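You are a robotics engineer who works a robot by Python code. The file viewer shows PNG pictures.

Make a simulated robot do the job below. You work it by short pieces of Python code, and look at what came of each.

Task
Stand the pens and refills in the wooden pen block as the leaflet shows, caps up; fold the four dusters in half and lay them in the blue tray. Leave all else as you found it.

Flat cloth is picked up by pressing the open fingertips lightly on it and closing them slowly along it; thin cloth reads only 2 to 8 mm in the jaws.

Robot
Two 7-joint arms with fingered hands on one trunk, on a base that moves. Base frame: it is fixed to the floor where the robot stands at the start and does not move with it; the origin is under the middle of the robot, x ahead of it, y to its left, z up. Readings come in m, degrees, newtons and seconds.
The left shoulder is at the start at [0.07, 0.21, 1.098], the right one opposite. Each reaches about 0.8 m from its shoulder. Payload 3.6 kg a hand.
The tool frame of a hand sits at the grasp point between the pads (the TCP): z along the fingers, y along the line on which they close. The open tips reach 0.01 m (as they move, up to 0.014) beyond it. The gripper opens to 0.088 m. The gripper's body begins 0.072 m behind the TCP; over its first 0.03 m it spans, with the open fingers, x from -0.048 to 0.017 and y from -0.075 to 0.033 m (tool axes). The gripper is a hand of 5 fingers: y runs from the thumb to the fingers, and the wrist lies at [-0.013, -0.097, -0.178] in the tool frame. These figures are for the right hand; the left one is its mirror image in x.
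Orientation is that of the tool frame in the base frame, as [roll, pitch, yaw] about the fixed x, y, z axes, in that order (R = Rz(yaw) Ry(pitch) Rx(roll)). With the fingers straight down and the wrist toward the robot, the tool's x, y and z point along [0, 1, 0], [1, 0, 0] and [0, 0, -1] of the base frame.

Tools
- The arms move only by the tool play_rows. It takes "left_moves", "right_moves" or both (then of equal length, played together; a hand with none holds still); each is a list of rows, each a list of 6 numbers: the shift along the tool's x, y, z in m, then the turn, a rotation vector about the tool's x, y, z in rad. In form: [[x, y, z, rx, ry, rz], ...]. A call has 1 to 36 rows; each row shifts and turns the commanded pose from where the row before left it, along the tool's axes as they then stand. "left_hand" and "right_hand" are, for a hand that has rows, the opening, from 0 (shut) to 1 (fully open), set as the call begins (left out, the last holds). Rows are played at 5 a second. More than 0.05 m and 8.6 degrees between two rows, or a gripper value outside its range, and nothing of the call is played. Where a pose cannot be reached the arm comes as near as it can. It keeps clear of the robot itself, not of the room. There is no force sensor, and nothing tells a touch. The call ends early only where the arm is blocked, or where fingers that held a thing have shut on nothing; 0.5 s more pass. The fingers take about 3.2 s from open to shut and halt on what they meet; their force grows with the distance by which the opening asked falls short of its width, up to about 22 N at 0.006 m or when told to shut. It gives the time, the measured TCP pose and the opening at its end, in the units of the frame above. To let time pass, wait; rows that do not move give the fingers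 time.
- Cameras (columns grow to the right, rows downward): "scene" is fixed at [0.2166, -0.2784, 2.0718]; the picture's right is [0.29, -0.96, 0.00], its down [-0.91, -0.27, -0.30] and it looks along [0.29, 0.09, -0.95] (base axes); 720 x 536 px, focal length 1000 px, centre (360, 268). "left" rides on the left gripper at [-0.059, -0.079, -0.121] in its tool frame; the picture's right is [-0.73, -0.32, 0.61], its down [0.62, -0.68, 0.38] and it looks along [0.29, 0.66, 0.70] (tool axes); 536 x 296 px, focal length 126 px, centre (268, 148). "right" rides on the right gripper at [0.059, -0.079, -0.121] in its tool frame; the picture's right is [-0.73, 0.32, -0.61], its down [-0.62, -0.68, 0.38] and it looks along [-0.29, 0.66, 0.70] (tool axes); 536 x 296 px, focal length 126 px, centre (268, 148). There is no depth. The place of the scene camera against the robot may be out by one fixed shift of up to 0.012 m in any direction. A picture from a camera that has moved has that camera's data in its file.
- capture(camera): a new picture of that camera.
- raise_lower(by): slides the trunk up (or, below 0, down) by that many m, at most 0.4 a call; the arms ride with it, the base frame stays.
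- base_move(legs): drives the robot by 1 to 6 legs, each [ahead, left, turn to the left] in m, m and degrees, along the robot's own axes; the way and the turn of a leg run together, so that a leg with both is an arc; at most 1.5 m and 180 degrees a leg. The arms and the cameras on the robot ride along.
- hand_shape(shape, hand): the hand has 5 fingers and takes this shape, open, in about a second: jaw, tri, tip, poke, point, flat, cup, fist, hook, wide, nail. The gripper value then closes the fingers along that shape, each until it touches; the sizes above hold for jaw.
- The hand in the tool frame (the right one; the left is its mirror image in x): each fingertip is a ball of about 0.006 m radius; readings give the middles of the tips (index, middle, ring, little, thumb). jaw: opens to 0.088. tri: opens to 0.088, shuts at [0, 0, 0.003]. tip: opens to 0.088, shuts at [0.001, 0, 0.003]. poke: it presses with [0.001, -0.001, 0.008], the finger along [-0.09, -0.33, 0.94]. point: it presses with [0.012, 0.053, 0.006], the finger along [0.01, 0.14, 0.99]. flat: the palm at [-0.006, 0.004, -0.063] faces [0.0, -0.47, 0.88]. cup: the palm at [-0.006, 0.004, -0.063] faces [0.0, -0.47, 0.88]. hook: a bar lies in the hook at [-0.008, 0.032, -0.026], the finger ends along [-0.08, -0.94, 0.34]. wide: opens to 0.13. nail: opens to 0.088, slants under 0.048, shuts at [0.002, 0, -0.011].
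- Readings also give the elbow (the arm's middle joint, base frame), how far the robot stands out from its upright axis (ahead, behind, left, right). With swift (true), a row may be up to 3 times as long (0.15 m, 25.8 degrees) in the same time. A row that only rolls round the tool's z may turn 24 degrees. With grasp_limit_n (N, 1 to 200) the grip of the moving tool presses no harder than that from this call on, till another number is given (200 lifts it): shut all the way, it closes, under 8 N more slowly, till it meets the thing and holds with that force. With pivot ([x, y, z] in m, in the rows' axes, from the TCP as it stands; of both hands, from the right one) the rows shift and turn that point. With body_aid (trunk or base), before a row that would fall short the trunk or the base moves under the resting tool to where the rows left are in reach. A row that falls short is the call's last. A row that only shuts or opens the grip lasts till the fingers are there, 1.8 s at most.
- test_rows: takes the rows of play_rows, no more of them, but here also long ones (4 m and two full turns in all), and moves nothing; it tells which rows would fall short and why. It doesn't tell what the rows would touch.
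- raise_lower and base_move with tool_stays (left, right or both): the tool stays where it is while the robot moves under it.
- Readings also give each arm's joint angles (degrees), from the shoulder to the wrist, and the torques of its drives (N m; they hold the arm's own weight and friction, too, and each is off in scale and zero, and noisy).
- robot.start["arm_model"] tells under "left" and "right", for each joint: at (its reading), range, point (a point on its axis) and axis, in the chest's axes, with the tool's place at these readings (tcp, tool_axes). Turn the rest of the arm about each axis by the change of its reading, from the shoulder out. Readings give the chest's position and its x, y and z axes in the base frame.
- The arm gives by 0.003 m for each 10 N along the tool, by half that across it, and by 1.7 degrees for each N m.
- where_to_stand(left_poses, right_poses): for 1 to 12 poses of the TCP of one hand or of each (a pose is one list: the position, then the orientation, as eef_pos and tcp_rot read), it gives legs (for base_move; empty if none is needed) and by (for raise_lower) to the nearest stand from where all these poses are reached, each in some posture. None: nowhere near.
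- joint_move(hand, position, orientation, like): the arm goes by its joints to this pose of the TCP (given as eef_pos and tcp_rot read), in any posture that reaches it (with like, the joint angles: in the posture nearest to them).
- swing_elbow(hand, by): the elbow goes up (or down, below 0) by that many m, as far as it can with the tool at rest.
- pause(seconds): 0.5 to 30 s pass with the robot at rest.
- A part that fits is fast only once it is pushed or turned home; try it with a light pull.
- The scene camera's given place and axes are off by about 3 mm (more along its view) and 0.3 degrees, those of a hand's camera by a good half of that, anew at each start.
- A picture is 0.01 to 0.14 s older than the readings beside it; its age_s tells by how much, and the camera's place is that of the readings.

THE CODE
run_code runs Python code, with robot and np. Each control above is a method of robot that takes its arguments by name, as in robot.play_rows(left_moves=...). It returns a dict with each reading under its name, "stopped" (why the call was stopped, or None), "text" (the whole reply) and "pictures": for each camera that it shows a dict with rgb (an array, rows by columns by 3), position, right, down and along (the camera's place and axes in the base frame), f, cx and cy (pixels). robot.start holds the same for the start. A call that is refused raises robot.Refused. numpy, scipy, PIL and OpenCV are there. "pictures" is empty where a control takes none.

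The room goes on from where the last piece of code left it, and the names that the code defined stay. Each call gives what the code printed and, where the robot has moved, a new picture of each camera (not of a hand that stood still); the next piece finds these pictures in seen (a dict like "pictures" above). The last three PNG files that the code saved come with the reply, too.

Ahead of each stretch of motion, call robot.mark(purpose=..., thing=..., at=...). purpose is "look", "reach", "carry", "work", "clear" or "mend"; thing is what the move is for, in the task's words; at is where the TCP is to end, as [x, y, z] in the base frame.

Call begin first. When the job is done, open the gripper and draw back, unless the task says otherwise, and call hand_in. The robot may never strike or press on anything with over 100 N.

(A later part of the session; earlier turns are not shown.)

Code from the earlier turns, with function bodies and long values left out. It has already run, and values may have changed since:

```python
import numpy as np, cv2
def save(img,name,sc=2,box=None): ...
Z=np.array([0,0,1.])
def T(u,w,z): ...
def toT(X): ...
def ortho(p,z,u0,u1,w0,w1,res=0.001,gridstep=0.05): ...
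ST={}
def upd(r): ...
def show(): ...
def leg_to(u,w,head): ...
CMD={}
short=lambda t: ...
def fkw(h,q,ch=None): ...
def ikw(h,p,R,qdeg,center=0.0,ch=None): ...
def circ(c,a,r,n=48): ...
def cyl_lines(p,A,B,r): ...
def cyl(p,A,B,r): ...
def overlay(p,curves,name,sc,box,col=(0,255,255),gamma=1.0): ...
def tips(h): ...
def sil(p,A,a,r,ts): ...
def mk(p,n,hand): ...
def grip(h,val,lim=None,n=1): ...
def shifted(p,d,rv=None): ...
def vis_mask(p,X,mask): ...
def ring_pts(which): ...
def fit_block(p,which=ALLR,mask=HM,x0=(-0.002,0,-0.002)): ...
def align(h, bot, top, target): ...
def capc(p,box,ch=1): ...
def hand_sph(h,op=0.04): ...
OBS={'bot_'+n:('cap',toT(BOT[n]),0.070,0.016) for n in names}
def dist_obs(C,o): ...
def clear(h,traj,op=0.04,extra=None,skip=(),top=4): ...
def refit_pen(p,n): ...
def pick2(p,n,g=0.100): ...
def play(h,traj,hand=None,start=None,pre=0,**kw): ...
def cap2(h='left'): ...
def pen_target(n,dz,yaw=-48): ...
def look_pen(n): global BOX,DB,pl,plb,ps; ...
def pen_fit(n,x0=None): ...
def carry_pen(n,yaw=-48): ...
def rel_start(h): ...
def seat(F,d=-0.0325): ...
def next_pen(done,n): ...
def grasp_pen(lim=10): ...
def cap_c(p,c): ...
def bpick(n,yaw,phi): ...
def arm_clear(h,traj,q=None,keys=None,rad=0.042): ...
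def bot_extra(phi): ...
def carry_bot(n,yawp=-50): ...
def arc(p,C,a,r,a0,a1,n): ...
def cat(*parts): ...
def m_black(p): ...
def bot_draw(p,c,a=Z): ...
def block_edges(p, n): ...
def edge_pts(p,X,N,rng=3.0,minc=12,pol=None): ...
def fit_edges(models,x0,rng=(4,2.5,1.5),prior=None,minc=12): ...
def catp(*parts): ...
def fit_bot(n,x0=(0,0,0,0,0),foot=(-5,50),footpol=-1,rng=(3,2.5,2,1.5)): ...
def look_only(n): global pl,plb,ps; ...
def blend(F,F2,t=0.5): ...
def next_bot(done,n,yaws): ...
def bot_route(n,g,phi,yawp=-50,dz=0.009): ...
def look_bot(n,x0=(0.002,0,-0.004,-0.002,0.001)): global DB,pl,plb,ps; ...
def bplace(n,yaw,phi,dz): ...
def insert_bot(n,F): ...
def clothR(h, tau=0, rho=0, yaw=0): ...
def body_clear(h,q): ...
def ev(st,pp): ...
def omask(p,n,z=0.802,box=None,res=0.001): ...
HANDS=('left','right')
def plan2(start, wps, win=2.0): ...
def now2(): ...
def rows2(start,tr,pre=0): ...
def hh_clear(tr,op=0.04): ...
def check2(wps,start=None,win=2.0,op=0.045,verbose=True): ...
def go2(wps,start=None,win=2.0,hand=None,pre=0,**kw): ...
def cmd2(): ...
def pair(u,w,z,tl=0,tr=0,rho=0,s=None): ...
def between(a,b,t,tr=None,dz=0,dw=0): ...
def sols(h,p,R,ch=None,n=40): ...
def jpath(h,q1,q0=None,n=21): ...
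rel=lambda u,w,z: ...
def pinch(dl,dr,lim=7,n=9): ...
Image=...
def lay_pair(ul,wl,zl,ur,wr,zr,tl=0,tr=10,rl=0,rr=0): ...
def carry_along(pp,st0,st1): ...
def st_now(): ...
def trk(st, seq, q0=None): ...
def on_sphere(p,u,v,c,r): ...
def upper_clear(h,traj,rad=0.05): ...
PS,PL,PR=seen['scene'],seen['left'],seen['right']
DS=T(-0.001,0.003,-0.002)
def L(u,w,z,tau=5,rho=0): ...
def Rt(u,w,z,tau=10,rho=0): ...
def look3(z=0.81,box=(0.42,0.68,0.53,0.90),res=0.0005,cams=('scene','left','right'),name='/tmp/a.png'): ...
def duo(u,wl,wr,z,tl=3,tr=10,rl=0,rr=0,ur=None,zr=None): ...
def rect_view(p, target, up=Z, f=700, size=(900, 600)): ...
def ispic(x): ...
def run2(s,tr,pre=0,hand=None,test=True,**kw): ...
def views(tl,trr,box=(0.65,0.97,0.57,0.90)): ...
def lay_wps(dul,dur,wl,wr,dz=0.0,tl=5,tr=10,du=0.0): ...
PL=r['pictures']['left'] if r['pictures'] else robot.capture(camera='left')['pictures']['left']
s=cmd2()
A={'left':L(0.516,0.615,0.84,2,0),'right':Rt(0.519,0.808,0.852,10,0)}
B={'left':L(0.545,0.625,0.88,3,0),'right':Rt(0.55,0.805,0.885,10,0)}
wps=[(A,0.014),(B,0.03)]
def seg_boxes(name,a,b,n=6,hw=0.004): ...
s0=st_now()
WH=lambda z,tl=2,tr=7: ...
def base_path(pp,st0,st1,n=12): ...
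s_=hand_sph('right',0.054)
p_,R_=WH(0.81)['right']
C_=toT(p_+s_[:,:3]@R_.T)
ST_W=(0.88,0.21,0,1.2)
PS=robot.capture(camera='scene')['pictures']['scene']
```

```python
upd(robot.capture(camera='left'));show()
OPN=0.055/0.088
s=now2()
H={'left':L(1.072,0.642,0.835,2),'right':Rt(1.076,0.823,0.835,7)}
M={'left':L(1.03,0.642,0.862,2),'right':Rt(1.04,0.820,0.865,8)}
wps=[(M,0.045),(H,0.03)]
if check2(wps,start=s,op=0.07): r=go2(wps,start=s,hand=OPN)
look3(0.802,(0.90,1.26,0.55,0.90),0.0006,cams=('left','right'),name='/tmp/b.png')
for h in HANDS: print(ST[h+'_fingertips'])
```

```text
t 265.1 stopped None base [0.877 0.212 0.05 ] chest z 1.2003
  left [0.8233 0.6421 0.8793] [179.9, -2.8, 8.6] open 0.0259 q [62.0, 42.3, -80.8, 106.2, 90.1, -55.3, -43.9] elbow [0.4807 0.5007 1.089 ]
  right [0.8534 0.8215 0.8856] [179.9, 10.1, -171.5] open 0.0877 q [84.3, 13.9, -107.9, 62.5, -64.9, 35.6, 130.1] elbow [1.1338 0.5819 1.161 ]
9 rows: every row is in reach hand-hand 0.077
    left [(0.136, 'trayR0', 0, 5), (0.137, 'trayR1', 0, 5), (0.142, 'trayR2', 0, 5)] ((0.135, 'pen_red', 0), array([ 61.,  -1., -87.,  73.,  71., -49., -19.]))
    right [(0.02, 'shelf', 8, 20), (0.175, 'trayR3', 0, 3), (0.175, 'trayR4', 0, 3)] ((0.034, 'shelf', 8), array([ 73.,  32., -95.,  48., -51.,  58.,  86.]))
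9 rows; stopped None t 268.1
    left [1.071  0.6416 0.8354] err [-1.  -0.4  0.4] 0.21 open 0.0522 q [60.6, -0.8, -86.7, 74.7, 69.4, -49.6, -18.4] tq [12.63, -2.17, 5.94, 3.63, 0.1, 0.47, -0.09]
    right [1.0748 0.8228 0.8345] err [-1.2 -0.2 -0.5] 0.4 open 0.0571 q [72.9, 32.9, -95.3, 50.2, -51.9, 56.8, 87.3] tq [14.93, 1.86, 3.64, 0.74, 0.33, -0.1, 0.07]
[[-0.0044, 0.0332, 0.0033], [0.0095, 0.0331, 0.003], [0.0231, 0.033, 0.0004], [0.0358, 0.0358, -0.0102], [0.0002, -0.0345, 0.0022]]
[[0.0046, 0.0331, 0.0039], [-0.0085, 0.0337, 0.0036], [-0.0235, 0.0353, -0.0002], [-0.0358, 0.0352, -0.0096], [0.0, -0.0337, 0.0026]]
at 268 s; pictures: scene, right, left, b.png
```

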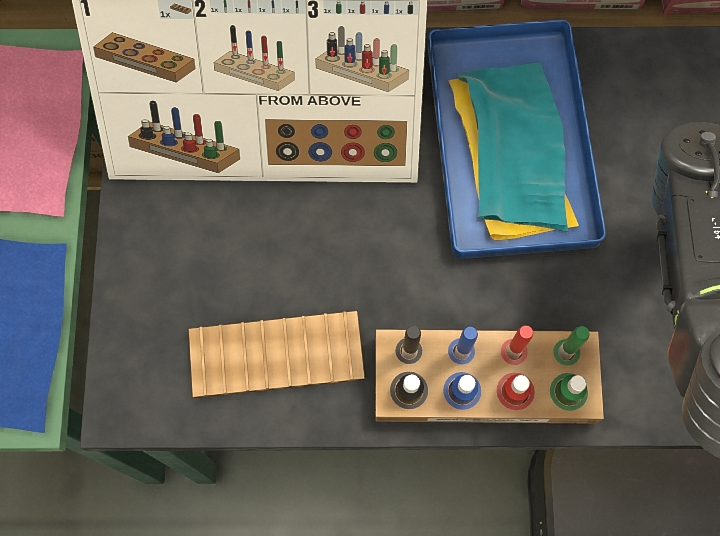

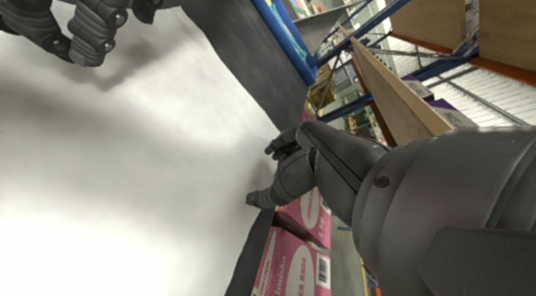

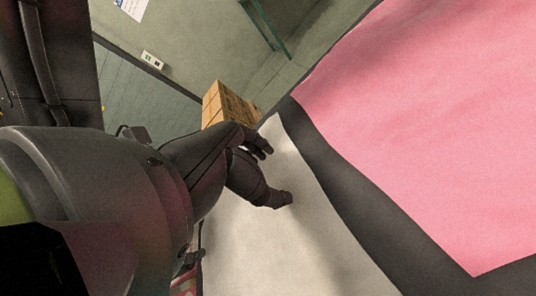

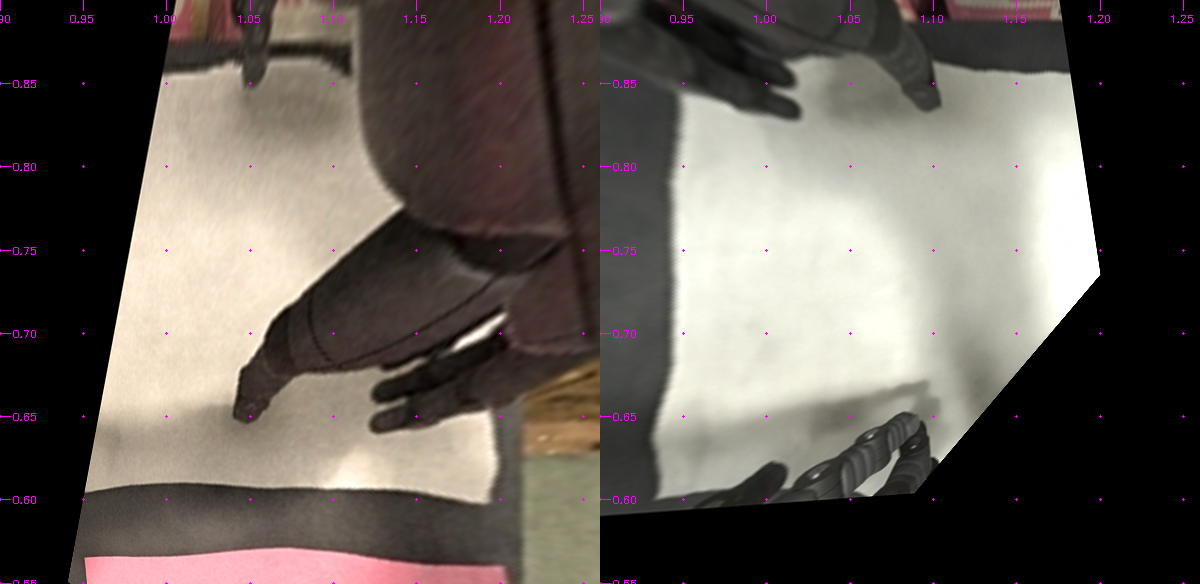

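```python
s=cmd2()
B={'left':L(1.072,0.642,0.816,2),'right':Rt(1.0765,0.824,0.817,7)}
C={'left':L(1.072,0.642,0.8095,2),'right':Rt(1.0765,0.824,0.8106,7)}
r=run2(s,plan2(s,[(B,0.014),(C,0.005)],1.0))
for h in HANDS: print(ST[h+'_joint torques'])
```

```text
4 rows; stopped None t 269.3
    left [1.0698 0.6422 0.8097] err [-2.2  0.2  0.2] open 0.0522 q [58.1, -1.6, -87.4, 71.1, 69.3, -47.3, -21.5] tips [[-0.0044, 0.0332, 0.0033], [0.0095, 0.0331, 0.003], [0.0002, -0.0345, 0.0022]]
    right [1.0751 0.8238 0.8114] err [-1.4 -0.2  0.8] open 0.057 q [70.0, 30.1, -94.3, 44.5, -51.0, 57.0, 83.4] tips [[0.0046, 0.0331, 0.0039], [-0.0085, 0.0337, 0.0036], [0.0, -0.0337, 0.0026]]
[11.96, -3.38, 5.56, 3.34, 0.06, 0.52, -0.11]
[13.21, 2.0, 3.22, 0.64, 0.26, 0.09, -0.03]
at 269 s; pictures: scene, right, left
```

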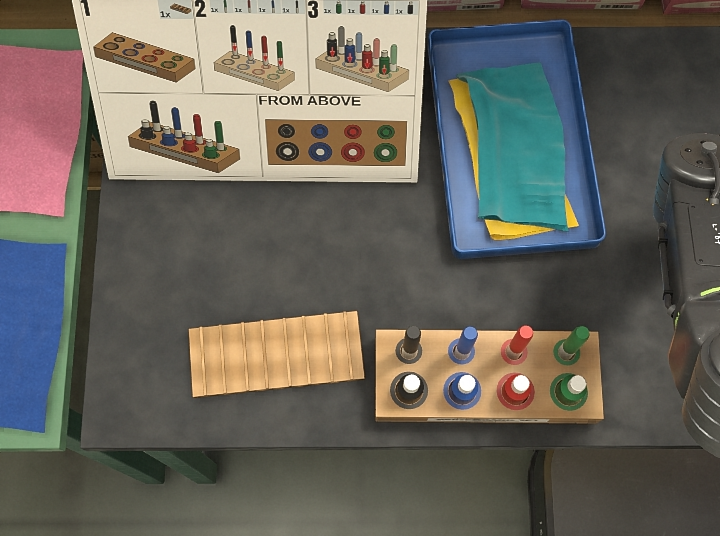

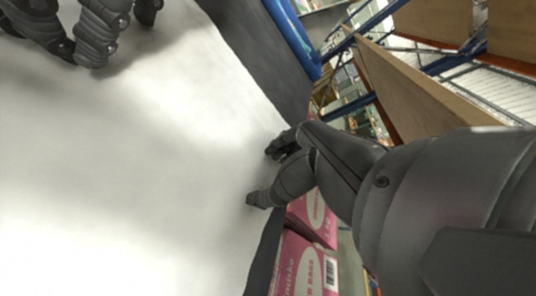

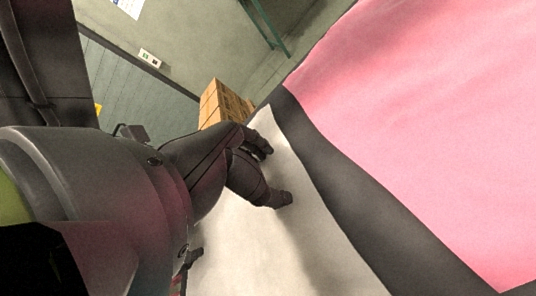

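```python
s=cmd2()
C={'left':L(1.0728,0.642,0.8085,2,0.7),'right':Rt(1.0765,0.824,0.8101,7,-1.2)}
r=run2(s,{h:[C[h]] for h in HANDS},test=False)
for h in HANDS: print(ST[h+'_joint torques'])
```

```text
1 rows; stopped None t 269.9
    left [1.0709 0.642  0.8096] err [-1.9  0.   1.1] open 0.0535 q [57.7, -1.4, -87.1, 71.0, 69.5, -46.5, -22.1] tips [[-0.0056, 0.0339, 0.0022], [0.0095, 0.0331, 0.003], [0.0, -0.035, 0.0024]]
    right [1.0747 0.8239 0.8108] err [-1.8 -0.1  0.7] open 0.0558 q [69.6, 29.4, -93.6, 42.7, -50.2, 58.2, 82.1] tips [[0.0047, 0.0336, 0.0033], [-0.0085, 0.0337, 0.0036], [0.0, -0.0354, 0.0029]]
[11.37, -2.79, 5.28, 3.06, 0.08, 0.42, -0.12]
[13.15, 2.18, 2.86, 0.62, 0.18, -0.05, 0.03]
at 270 s; pictures: scene
```

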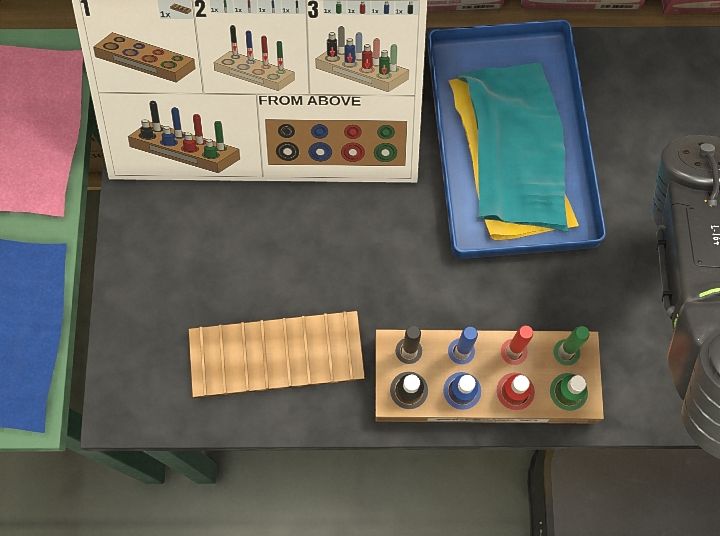

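```python
robot.mark(purpose='work',thing='pinch the white duster along its middle line',at=[float(x) for x in CMD['left'][0]])
pinch(0,0,lim=12,n=8)
BOXW=(0.92,1.24,0.56,0.89)
def views(tl,trr,box):
    look3(0.803,box,0.0006,cams=('left','right'))
    Image.fromarray(rect_view(PL,tl,f=800)).save('/tmp/b.png')
    Image.fromarray(rect_view(PR,trr,f=500,size=(1100,600))).save('/tmp/c.png')
views(T(1.073,0.65,0.81),T(1.075,0.75,0.81),BOXW)
for h in HANDS: print(ST[h+'_fingertips'])
```

```text
stopped None t 274.0
    left [1.0708 0.6419 0.8098] open 0.0 [[-0.0044, 0.0073, 0.0029], [0.0089, -0.0029, 0.0016], [-0.0003, -0.0015, 0.0014]] [11.78, -2.53, 5.04, 3.09, -0.08, 0.43, -0.12]
    right [1.0751 0.8243 0.8103] open 0.0019 [[0.005, 0.0124, 0.0025], [-0.0085, -0.0061, 0.0007], [0.0009, 0.0068, -0.0024]] [14.58, 1.72, 3.23, 0.56, 0.31, 0.04, 0.02]
[[-0.0044, 0.0073, 0.0029], [0.0089, -0.0029, 0.0016], [0.024, -0.0008, 0.0009], [0.036, 0.0001, -0.0108], [-0.0003, -0.0015, 0.0014]]
[[0.005, 0.0124, 0.0025], [-0.0085, -0.0061, 0.0007], [-0.0223, 0.0008, -0.0007], [-0.0359, 0.0023, -0.0096], [0.0009, 0.0068, -0.0024]]
at 274 s; pictures: scene, right, left, a.png, b.png, c.png
```

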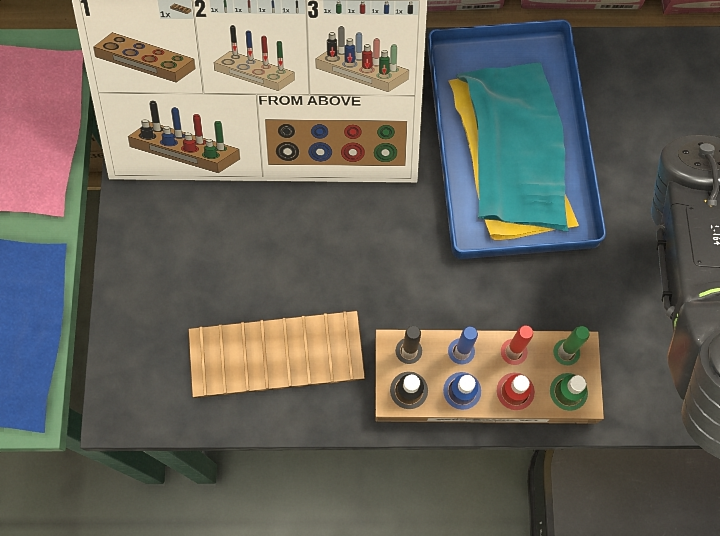

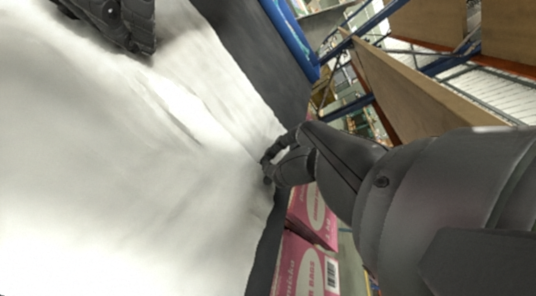

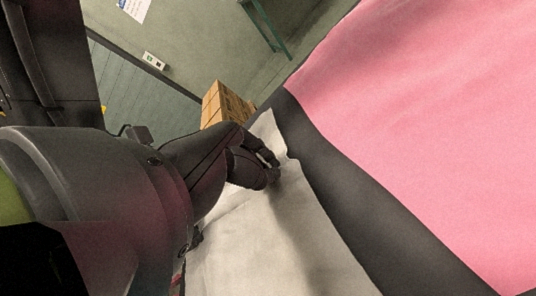

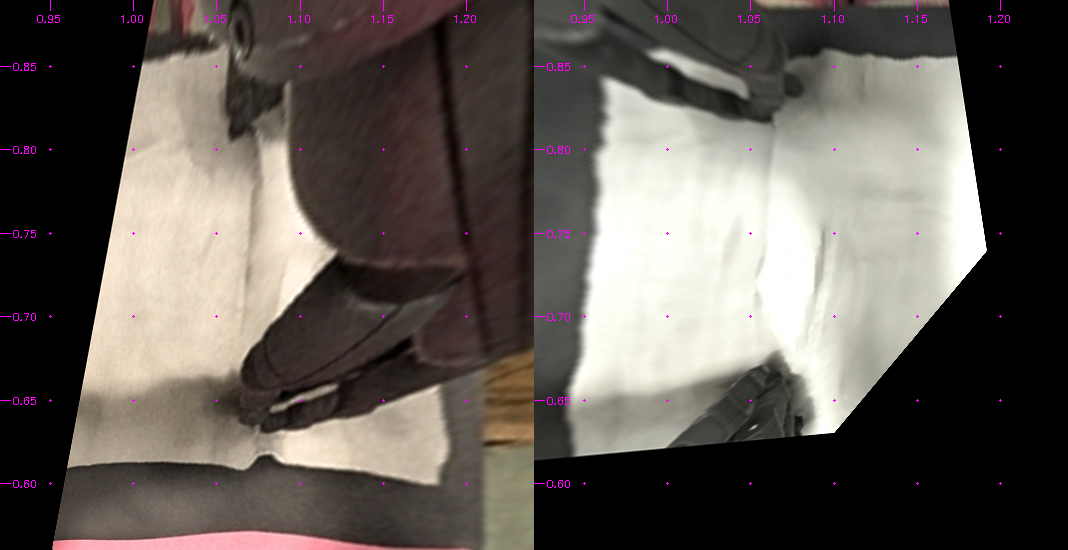

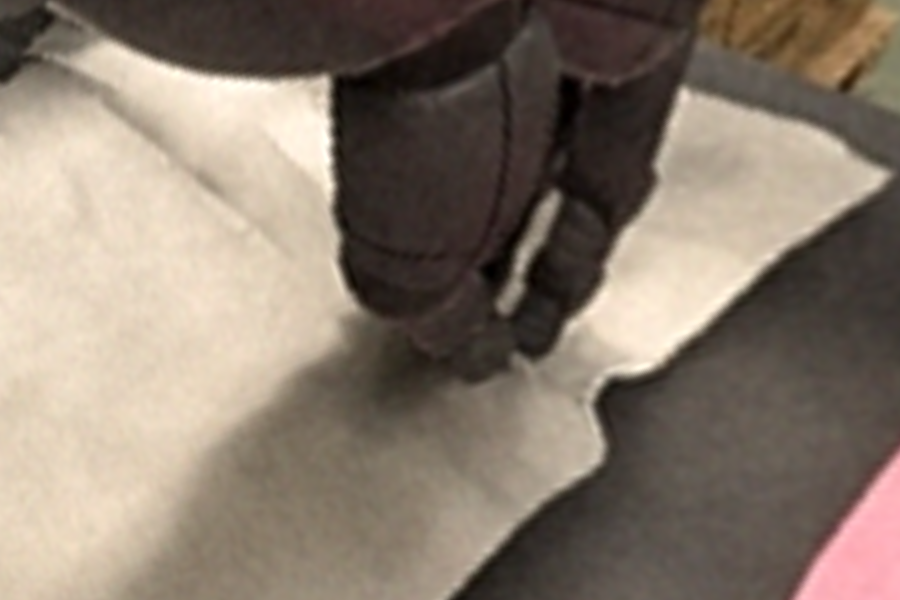

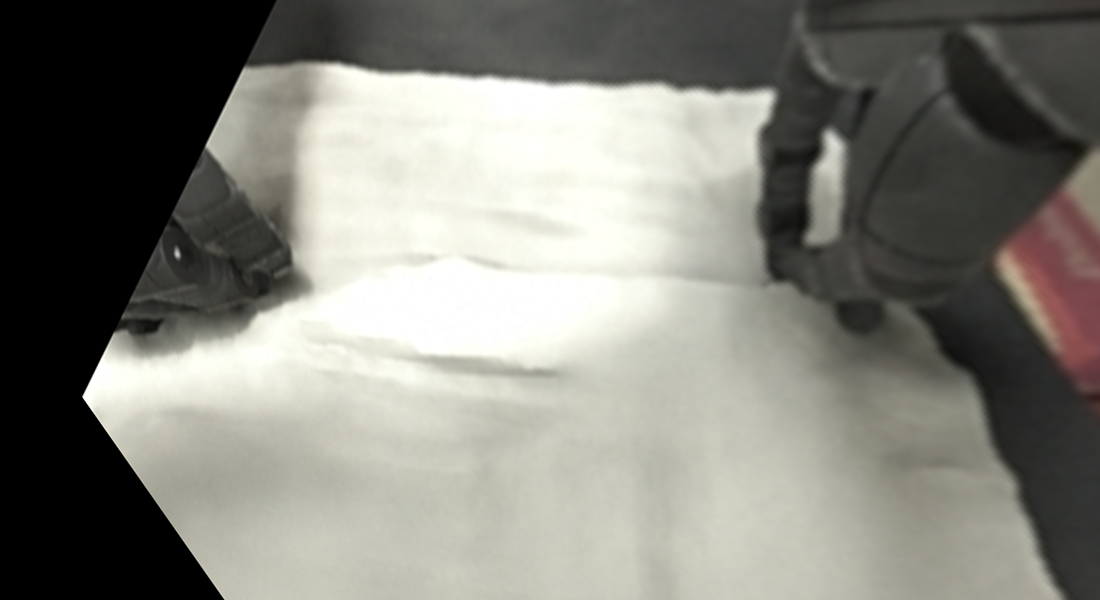

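```python
s=cmd2()
B={h:(s[h][0]+Z*0.02,s[h][1]) for h in HANDS}
r=run2(s,plan2(s,[(B,0.007)],1.0))
views(T(1.073,0.65,0.81),T(1.075,0.75,0.81),BOXW)
```

```text
4 rows; stopped None t 275.3
    left [1.0716 0.6422 0.8288] err [-1.2  0.2  0.3] open 0.0 q [59.3, -0.7, -86.2, 73.9, 69.3, -48.5, -19.8] tips [[-0.0044, 0.0073, 0.0029], [0.0089, -0.0029, 0.0016], [-0.0003, -0.0015, 0.0014]]
    right [1.0752 0.8242 0.8298] err [-1.3  0.2 -0.3] open 0.0016 q [71.7, 31.8, -94.1, 47.3, -50.9, 58.0, 85.1] tips [[0.0047, 0.012, 0.0022], [-0.0085, -0.0061, 0.0007], [0.0009, 0.0068, -0.0024]]
at 275 s; pictures: scene, right, left, a.png, b.png, c.png
```

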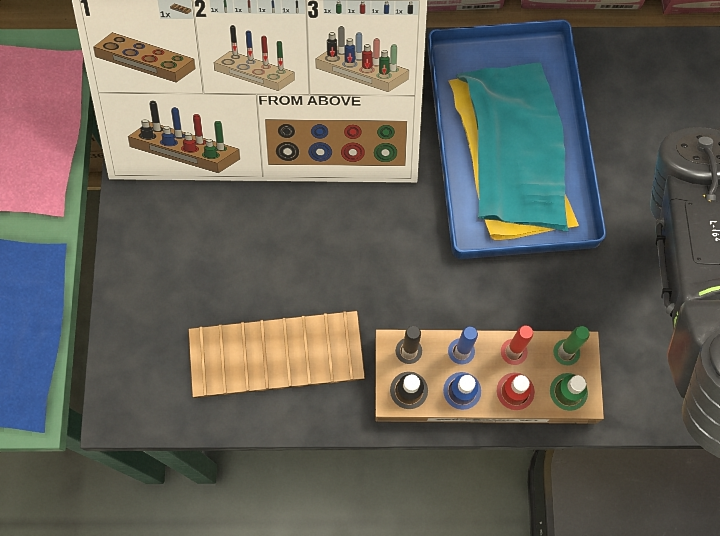

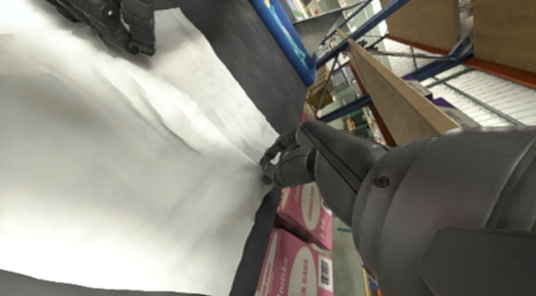

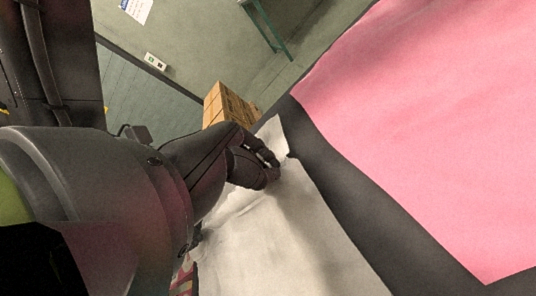

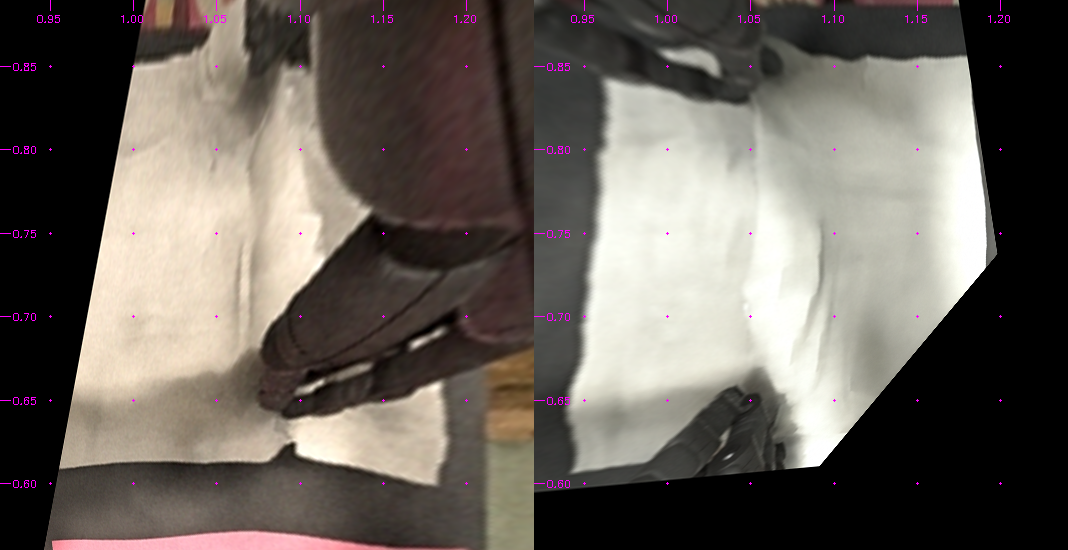

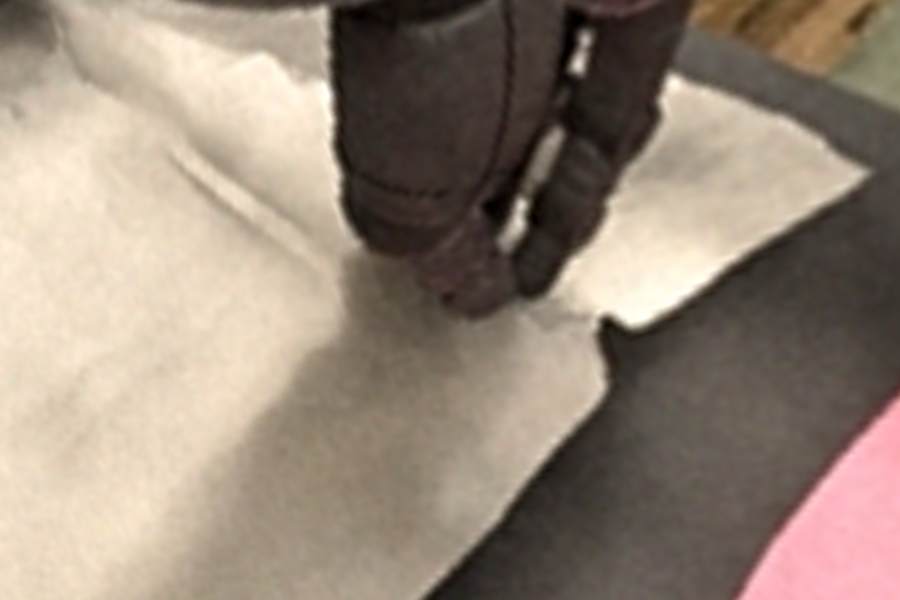

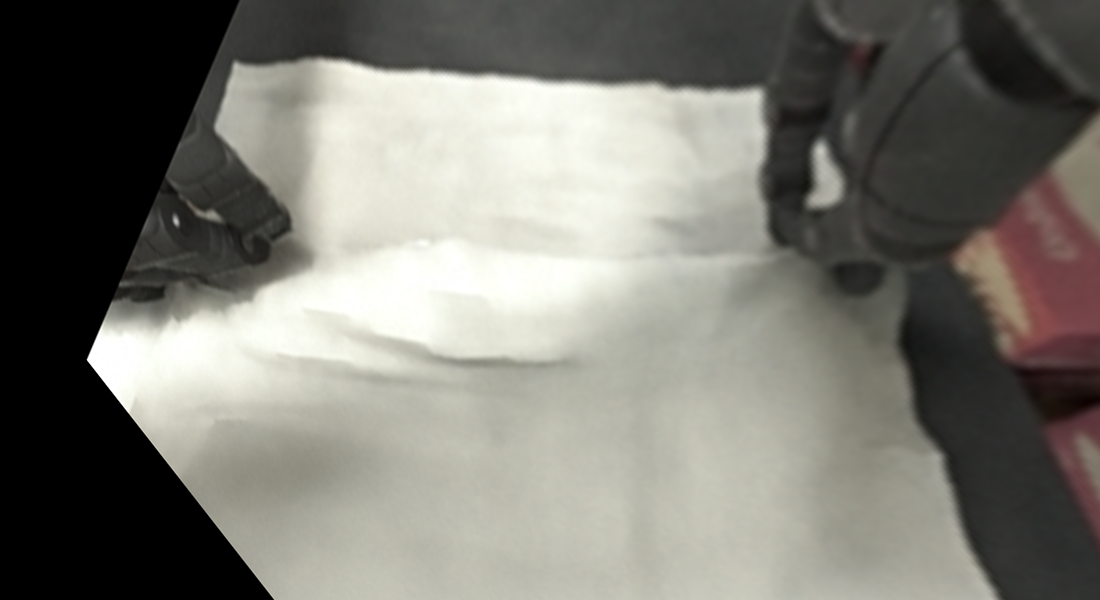

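```python
robot.mark(purpose='carry',thing='white duster, folded in half, to the blue tray',at=[float(x) for x in T(0.5,0.62,0.835)])
s=cmd2()
B={'left':L(1.072,0.641,0.856,2.5,0),'right':Rt(1.0765,0.822,0.857,8,0)}
r=run2(s,plan2(s,[(B,0.01)],1.0))
views(T(1.073,0.65,0.83),T(1.075,0.74,0.83),BOXW)
```

```text
4 rows; stopped None t 276.6
    left [1.0701 0.6407 0.8562] err [-1.9 -0.3  0.2] open 0.0 q [62.6, 0.3, -86.4, 78.1, 69.4, -50.7, -15.8] tips [[-0.0044, 0.0073, 0.0029], [0.0089, -0.0029, 0.0016], [-0.0003, -0.0015, 0.0014]]
    right [1.0756 0.8219 0.8565] err [-0.9 -0.1 -0.5] open 0.0016 q [75.1, 35.4, -95.4, 54.9, -53.0, 56.6, 89.9] tips [[0.0047, 0.012, 0.0022], [-0.0085, -0.0061, 0.0007], [0.0009, 0.0068, -0.0024]]
at 277 s; pictures: scene, right, left, a.png, b.png, c.png
```

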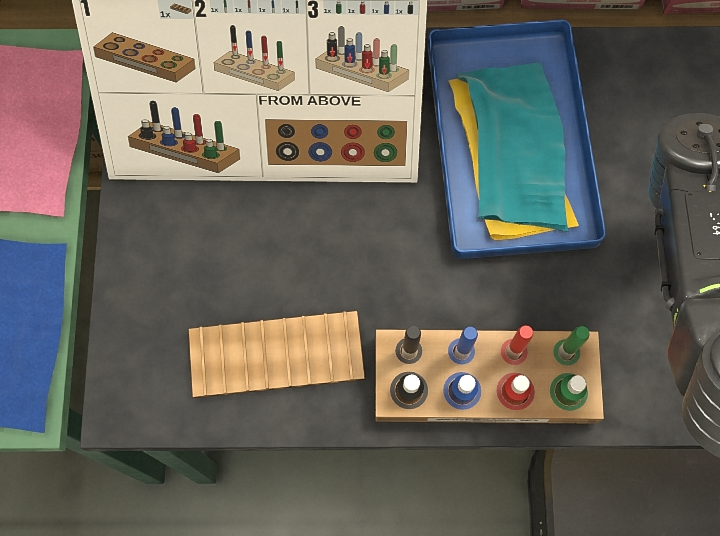

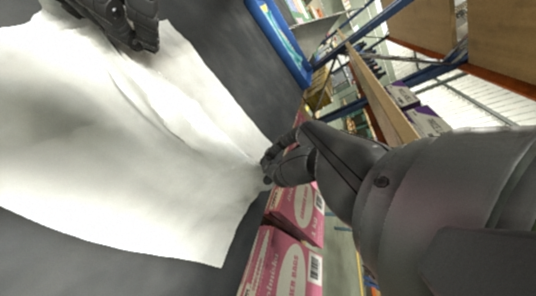

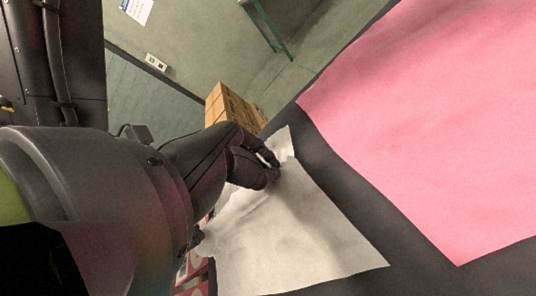

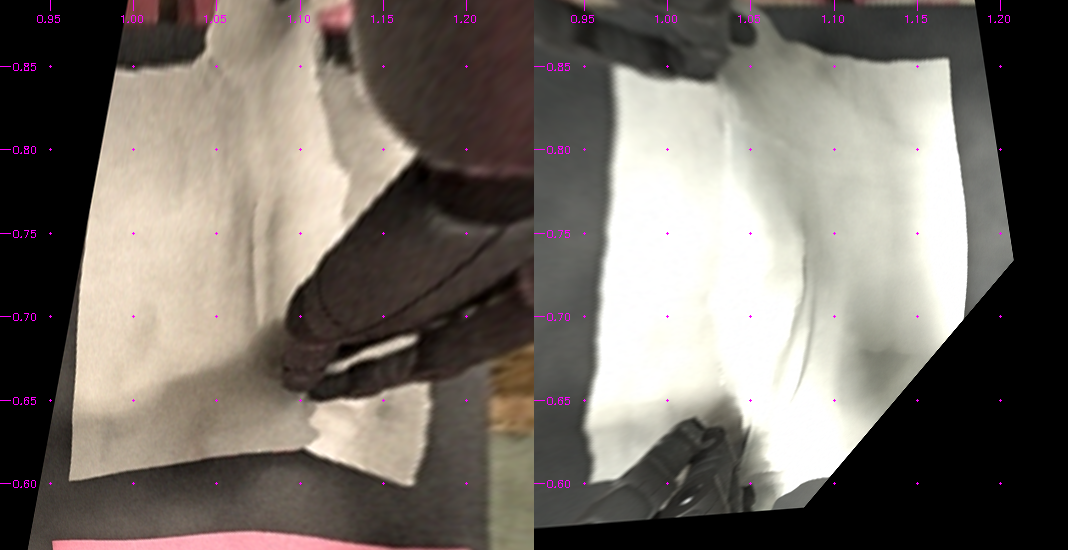

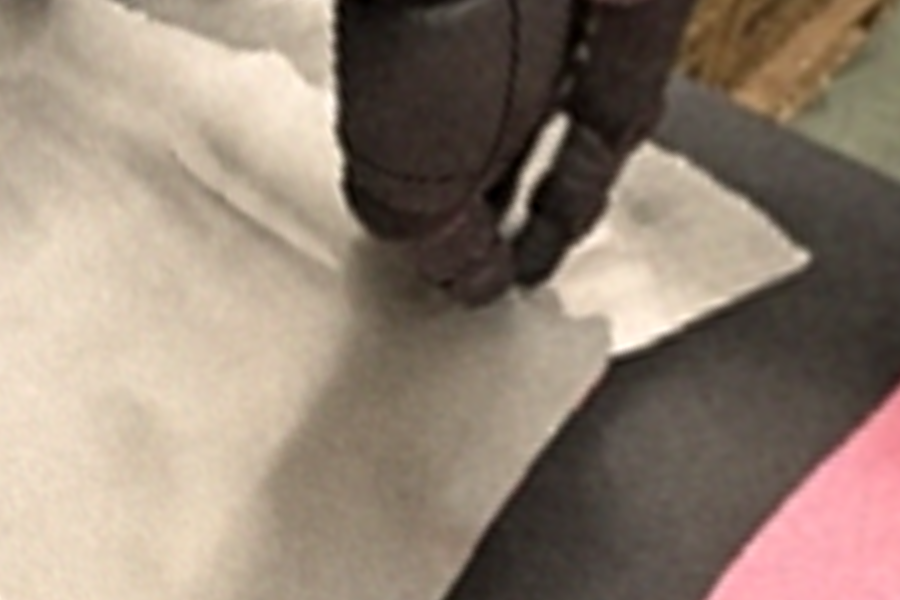

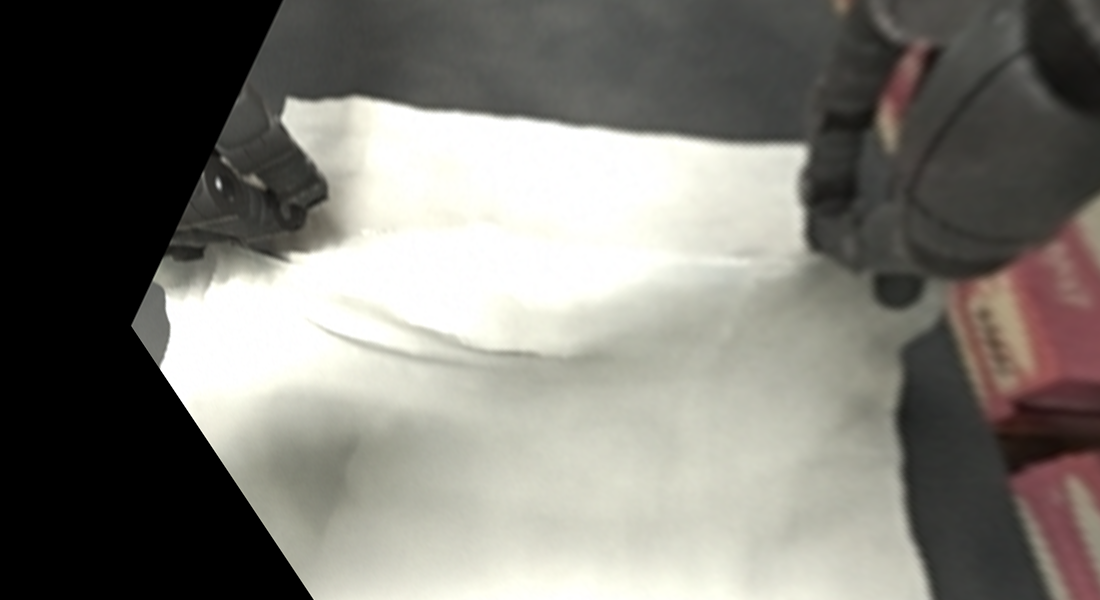

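```python
YT=4.5
def lay2(near,sep,dul,dur,zend,hang,tl=5,tr=10,yaw=YT):
    # near: final (u,w) of the near pinch; stroke runs toward -u across the tray
    ca,sa=np.cos(np.radians(yaw)),np.sin(np.radians(yaw));k=hang/0.126
    P=[(0.195,0.126,0.01,0.035),(0.142,0.124,0.005,0.03),(0.119,0.108,0.003,0.022),(0.097,0.090,0.001,0.02),(0.072,0.073,0,0.02),(0.045,0.052,0,0.02),(0.019,0.026,0,0.02),(0,0,0,0.02)];out=[]
    for a,z,b,v in P:
        d={}
        for h,du,dw,t in(('left',dul,0,tl),('right',dur,sep,tr)):
            x,y=a*k+du,b+dw;d[h]=(T(near[0]+x*ca-y*sa,near[1]+x*sa+y*ca,zend+z*k),clothR(h,t,0,yaw))
        out.append((d,v))
    return out
LW=lay2((0.493,0.622),0.181,-0.002,0.009,0.833,0.135)
s0=st_now()
for st in [(0.66,0.20,8,1.2),(0.64,0.21,8,1.2),(0.64,0.21,12,1.2),(0.62,0.21,8,1.2),(0.65,0.215,12,1.2),(0.66,0.21,14,1.2)]:
    pre=carry_along(LW[0][0],st,s0)
    o1=trk(s0,[cmd2(),pre]);o2=trk(st,[w_[0] for w_ in LW],{h:np.radians(o1[h][4]) for h in HANDS})
    print(st,[np.round(toT(pre[h][0]),3) for h in HANDS],clear('right',[pre['right']],0.01,skip=('table',),top=1));print('    ',o1['left'][:4],o1['right'][:4],'\n    ',o2['left'],o2['right'])
```

```text
(0.66, 0.2, 8, 1.2) [array([0.978, 0.65 , 0.969]), array([0.999, 0.83 , 0.969])] [(0.019, 'shelf', 0, 13)]
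     (22, 1, np.float64(0.0), np.float64(0.128)) (22, 5, np.float64(0.0), np.float64(0.2)) 
     (27, 5, np.float64(0.0), np.float64(0.179), array([ 57.,  48., -81., 102.,  90., -49., -52.])) (15, 1, np.float64(0.0001), np.float64(0.119), array([ 69.,  -8., -86.,  24., -72.,  48., 107.]))
(0.64, 0.21, 8, 1.2) [array([0.996, 0.638, 0.969]), array([1.018, 0.818, 0.969])] [(0.032, 'shelf', 0, 13)]
     (22, 1, np.float64(0.0), np.float64(0.128)) (22, 5, np.float64(0.0), np.float64(0.2)) 
     (27, 5, np.float64(0.0), np.float64(0.174), array([ 57.,  47., -83., 105.,  86., -48., -47.])) (25, 1, np.float64(0.0), np.float64(0.14), array([ 70.,   2., -90.,  42., -76.,  45., 117.]))
(0.64, 0.21, 12, 1.2) [array([1.025, 0.628, 0.969]), array([1.06 , 0.806, 0.969])] [(0.041, 'shelf', 0, 13)]
     (22, 1, np.float64(0.0), np.float64(0.128)) (22, 5, np.float64(0.0), np.float64(0.2)) 
     (27, 5, np.float64(0.0), np.float64(0.165), array([ 59.,  41., -84., 101.,  88., -49., -49.])) (26, 5, np.float64(0.0), np.float64(0.157), array([ 70.,  10., -91.,  51., -78.,  42., 123.]))
(0.62, 0.21, 8, 1.2) [array([1.016, 0.635, 0.969]), array([1.038, 0.815, 0.969])] [(0.034, 'shelf', 0, 13)]
     (22, 1, np.float64(0.0), np.float64(0.128)) (22, 5, np.float64(0.0), np.float64(0.2)) 
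     (27, 5, np.float64(0.0), np.float64(0.168), array([ 57.,  44., -84., 105.,  84., -47., -43.])) (25, 5, np.float64(0.0), np.float64(0.149), array([ 70.,   7., -90.,  47., -76.,  44., 118.]))
(0.65, 0.215, 12, 1.2) [array([1.015, 0.625, 0.969]), array([1.049, 0.804, 0.969])] [(0.044, 'shelf', 0, 13)]
     (22, 1, np.float64(0.0), np.float64(0.128)) (22, 5, np.float64(0.0), np.float64(0.2)) 
     (27, 5, np.float64(0.0), np.float64(0.169), array([ 58.,  43., -84., 102.,  88., -49., -50.])) (27, 5, np.float64(0.0), np.float64(0.154), array([ 70.,   9., -91.,  51., -79.,  42., 124.]))
(0.66, 0.21, 14, 1.2) [array([1.02 , 0.628, 0.969]), array([1.061, 0.804, 0.969])] [(0.042, 'shelf', 0, 13)]
     (22, 1, np.float64(0.0), np.float64(0.128)) (22, 5, np.float64(0.0), np.float64(0.2)) 
     (27, 5, np.float64(0.0), np.float64(0.166), array([ 59.,  41., -83.,  99.,  91., -51., -54.])) (27, 5, np.float64(0.0), np.float64(0.156), array([ 70.,  10., -90.,  50., -79.,  42., 125.]))
at 277 s; pictures: none, as the robot has not moved
```

```python
ST_TRAY=(0.64,0.21,8,1.2)
pre=carry_along(LW[0][0],ST_TRAY,s0);s=cmd2()
mid=between(s,pre,0.3,dz=0.035)
wps=[(mid,0.02),(pre,0.028)]
if check2(wps,start=s,op=0.01,win=1.5): r=go2(wps,start=s,win=1.5)
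PLa=robot.capture(camera='left')['pictures']['left'];PRa=robot.capture(camera='right')['pictures']['right']
Image.fromarray(rect_view(PLa,T(1.0,0.68,0.90),f=600)).save('/tmp/b.png');Image.fromarray(rect_view(PRa,T(1.0,0.74,0.90),f=450,size=(1100,600))).save('/tmp/c.png')
```

```text
8 rows: every row is in reach hand-hand 0.078
    left [(0.188, 'shelf', 0, 20), (0.323, 'trayR0', 0, 20), (0.325, 'trayR1', 0, 20)] ((0.176, 'pen_green', 0), array([ 72.,  15., -79., 100.,  77., -61., -14.]))
    right [(0.024, 'shelf', 0, 20), (0.376, 'trayR3', 7, 3), (0.379, 'trayR4', 7, 3)] ((0.039, 'shelf', 0), array([ 89.,  38., -99.,  73., -59.,  53., 113.]))
8 rows; stopped None t 278.8
    left [0.9941 0.6372 0.9698] err [-1.9 -0.4  0.5] 0.25 open 0.0 q [71.5, 15.0, -78.6, 100.7, 76.0, -62.3, -12.9] tq [13.41, -0.75, 6.8, 2.12, 0.09, 0.42, -0.07]
    right [1.0166 0.8171 0.9694] err [-1.3 -0.5  0.1] 0.29 open 0.0016 q [89.2, 38.4, -98.5, 74.0, -59.8, 53.2, 113.8] tq [13.8, -0.28, 5.35, 0.0, 0.33, -0.23, 0.01]
at 279 s; pictures: scene, right, left, b.png, c.png
```

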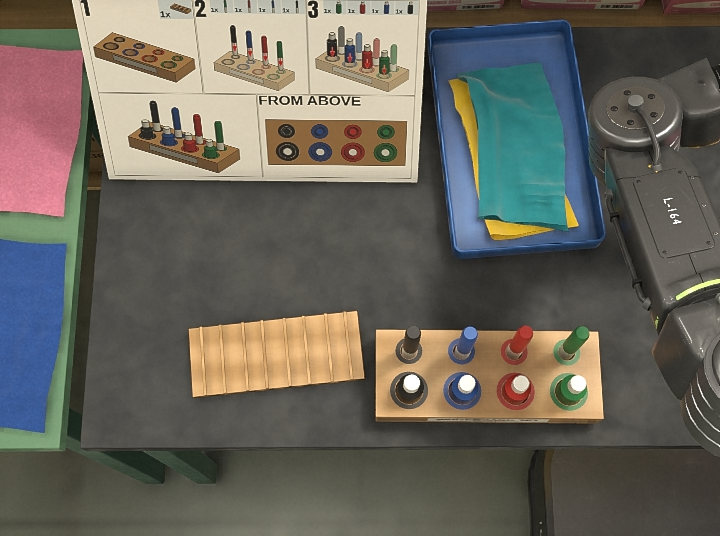

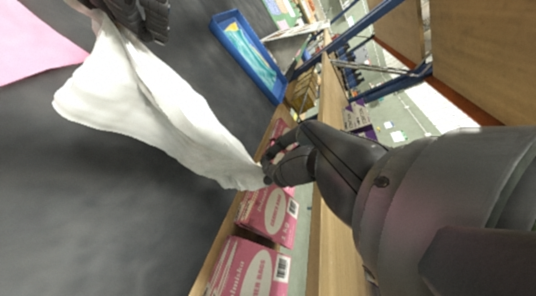

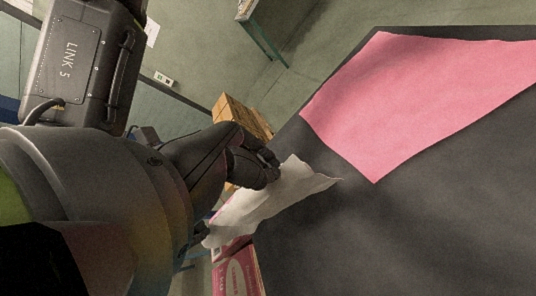

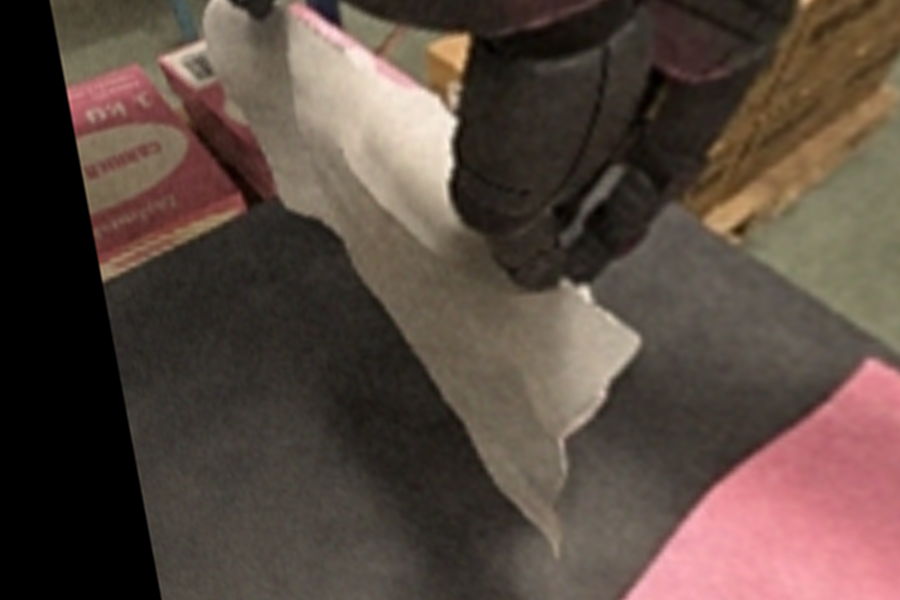

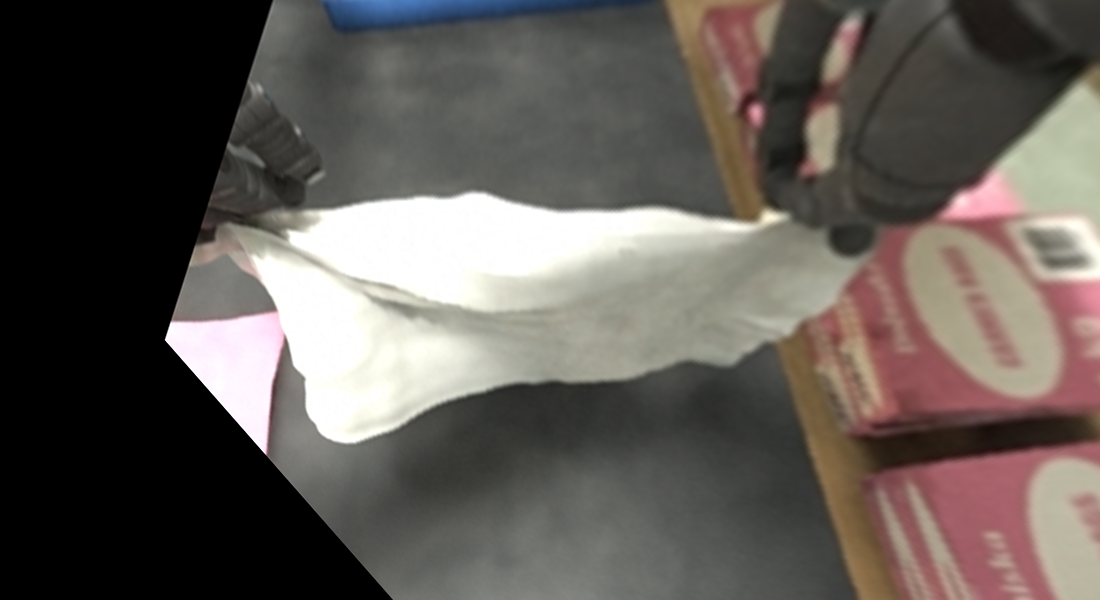

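```python
r=upd(robot.base_move(legs=[leg_to(*ST_TRAY[:3])]));show()
PS=robot.capture(camera='scene')['pictures']['scene'];PLa=robot.capture(camera='left')['pictures']['left'];PRa=robot.capture(camera='right')['pictures']['right']
save(PS['rgb'],'/tmp/a.png',4,(520,0,720,240))
Image.fromarray(rect_view(PLa,T(0.70,0.68,0.90),f=600)).save('/tmp/b.png');Image.fromarray(rect_view(PRa,T(0.70,0.72,0.90),f=450,size=(1100,600))).save('/tmp/c.png')
```

```text
t 284.6 stopped stopped in leg 1: the held thing left the tool; the commanded pose is now the measured one base [0.636 0.207 7.75 ] chest z 1.2013
  left [0.6957 0.6486 0.9697] [180.0, -5.0, 21.4] open 0.0 q [71.5, 15.0, -78.5, 100.6, 76.2, -62.1, -13.2] elbow [0.3286 0.5298 1.11  ]
  right [0.6931 0.8296 0.9692] [-179.9, 9.8, -158.5] open 0.0 q [89.1, 38.3, -98.4, 73.9, -59.7, 53.3, 113.7] elbow [0.967  0.5862 1.193 ]
at 285 s; pictures: scene, right, left, a.png, b.png, c.png
```

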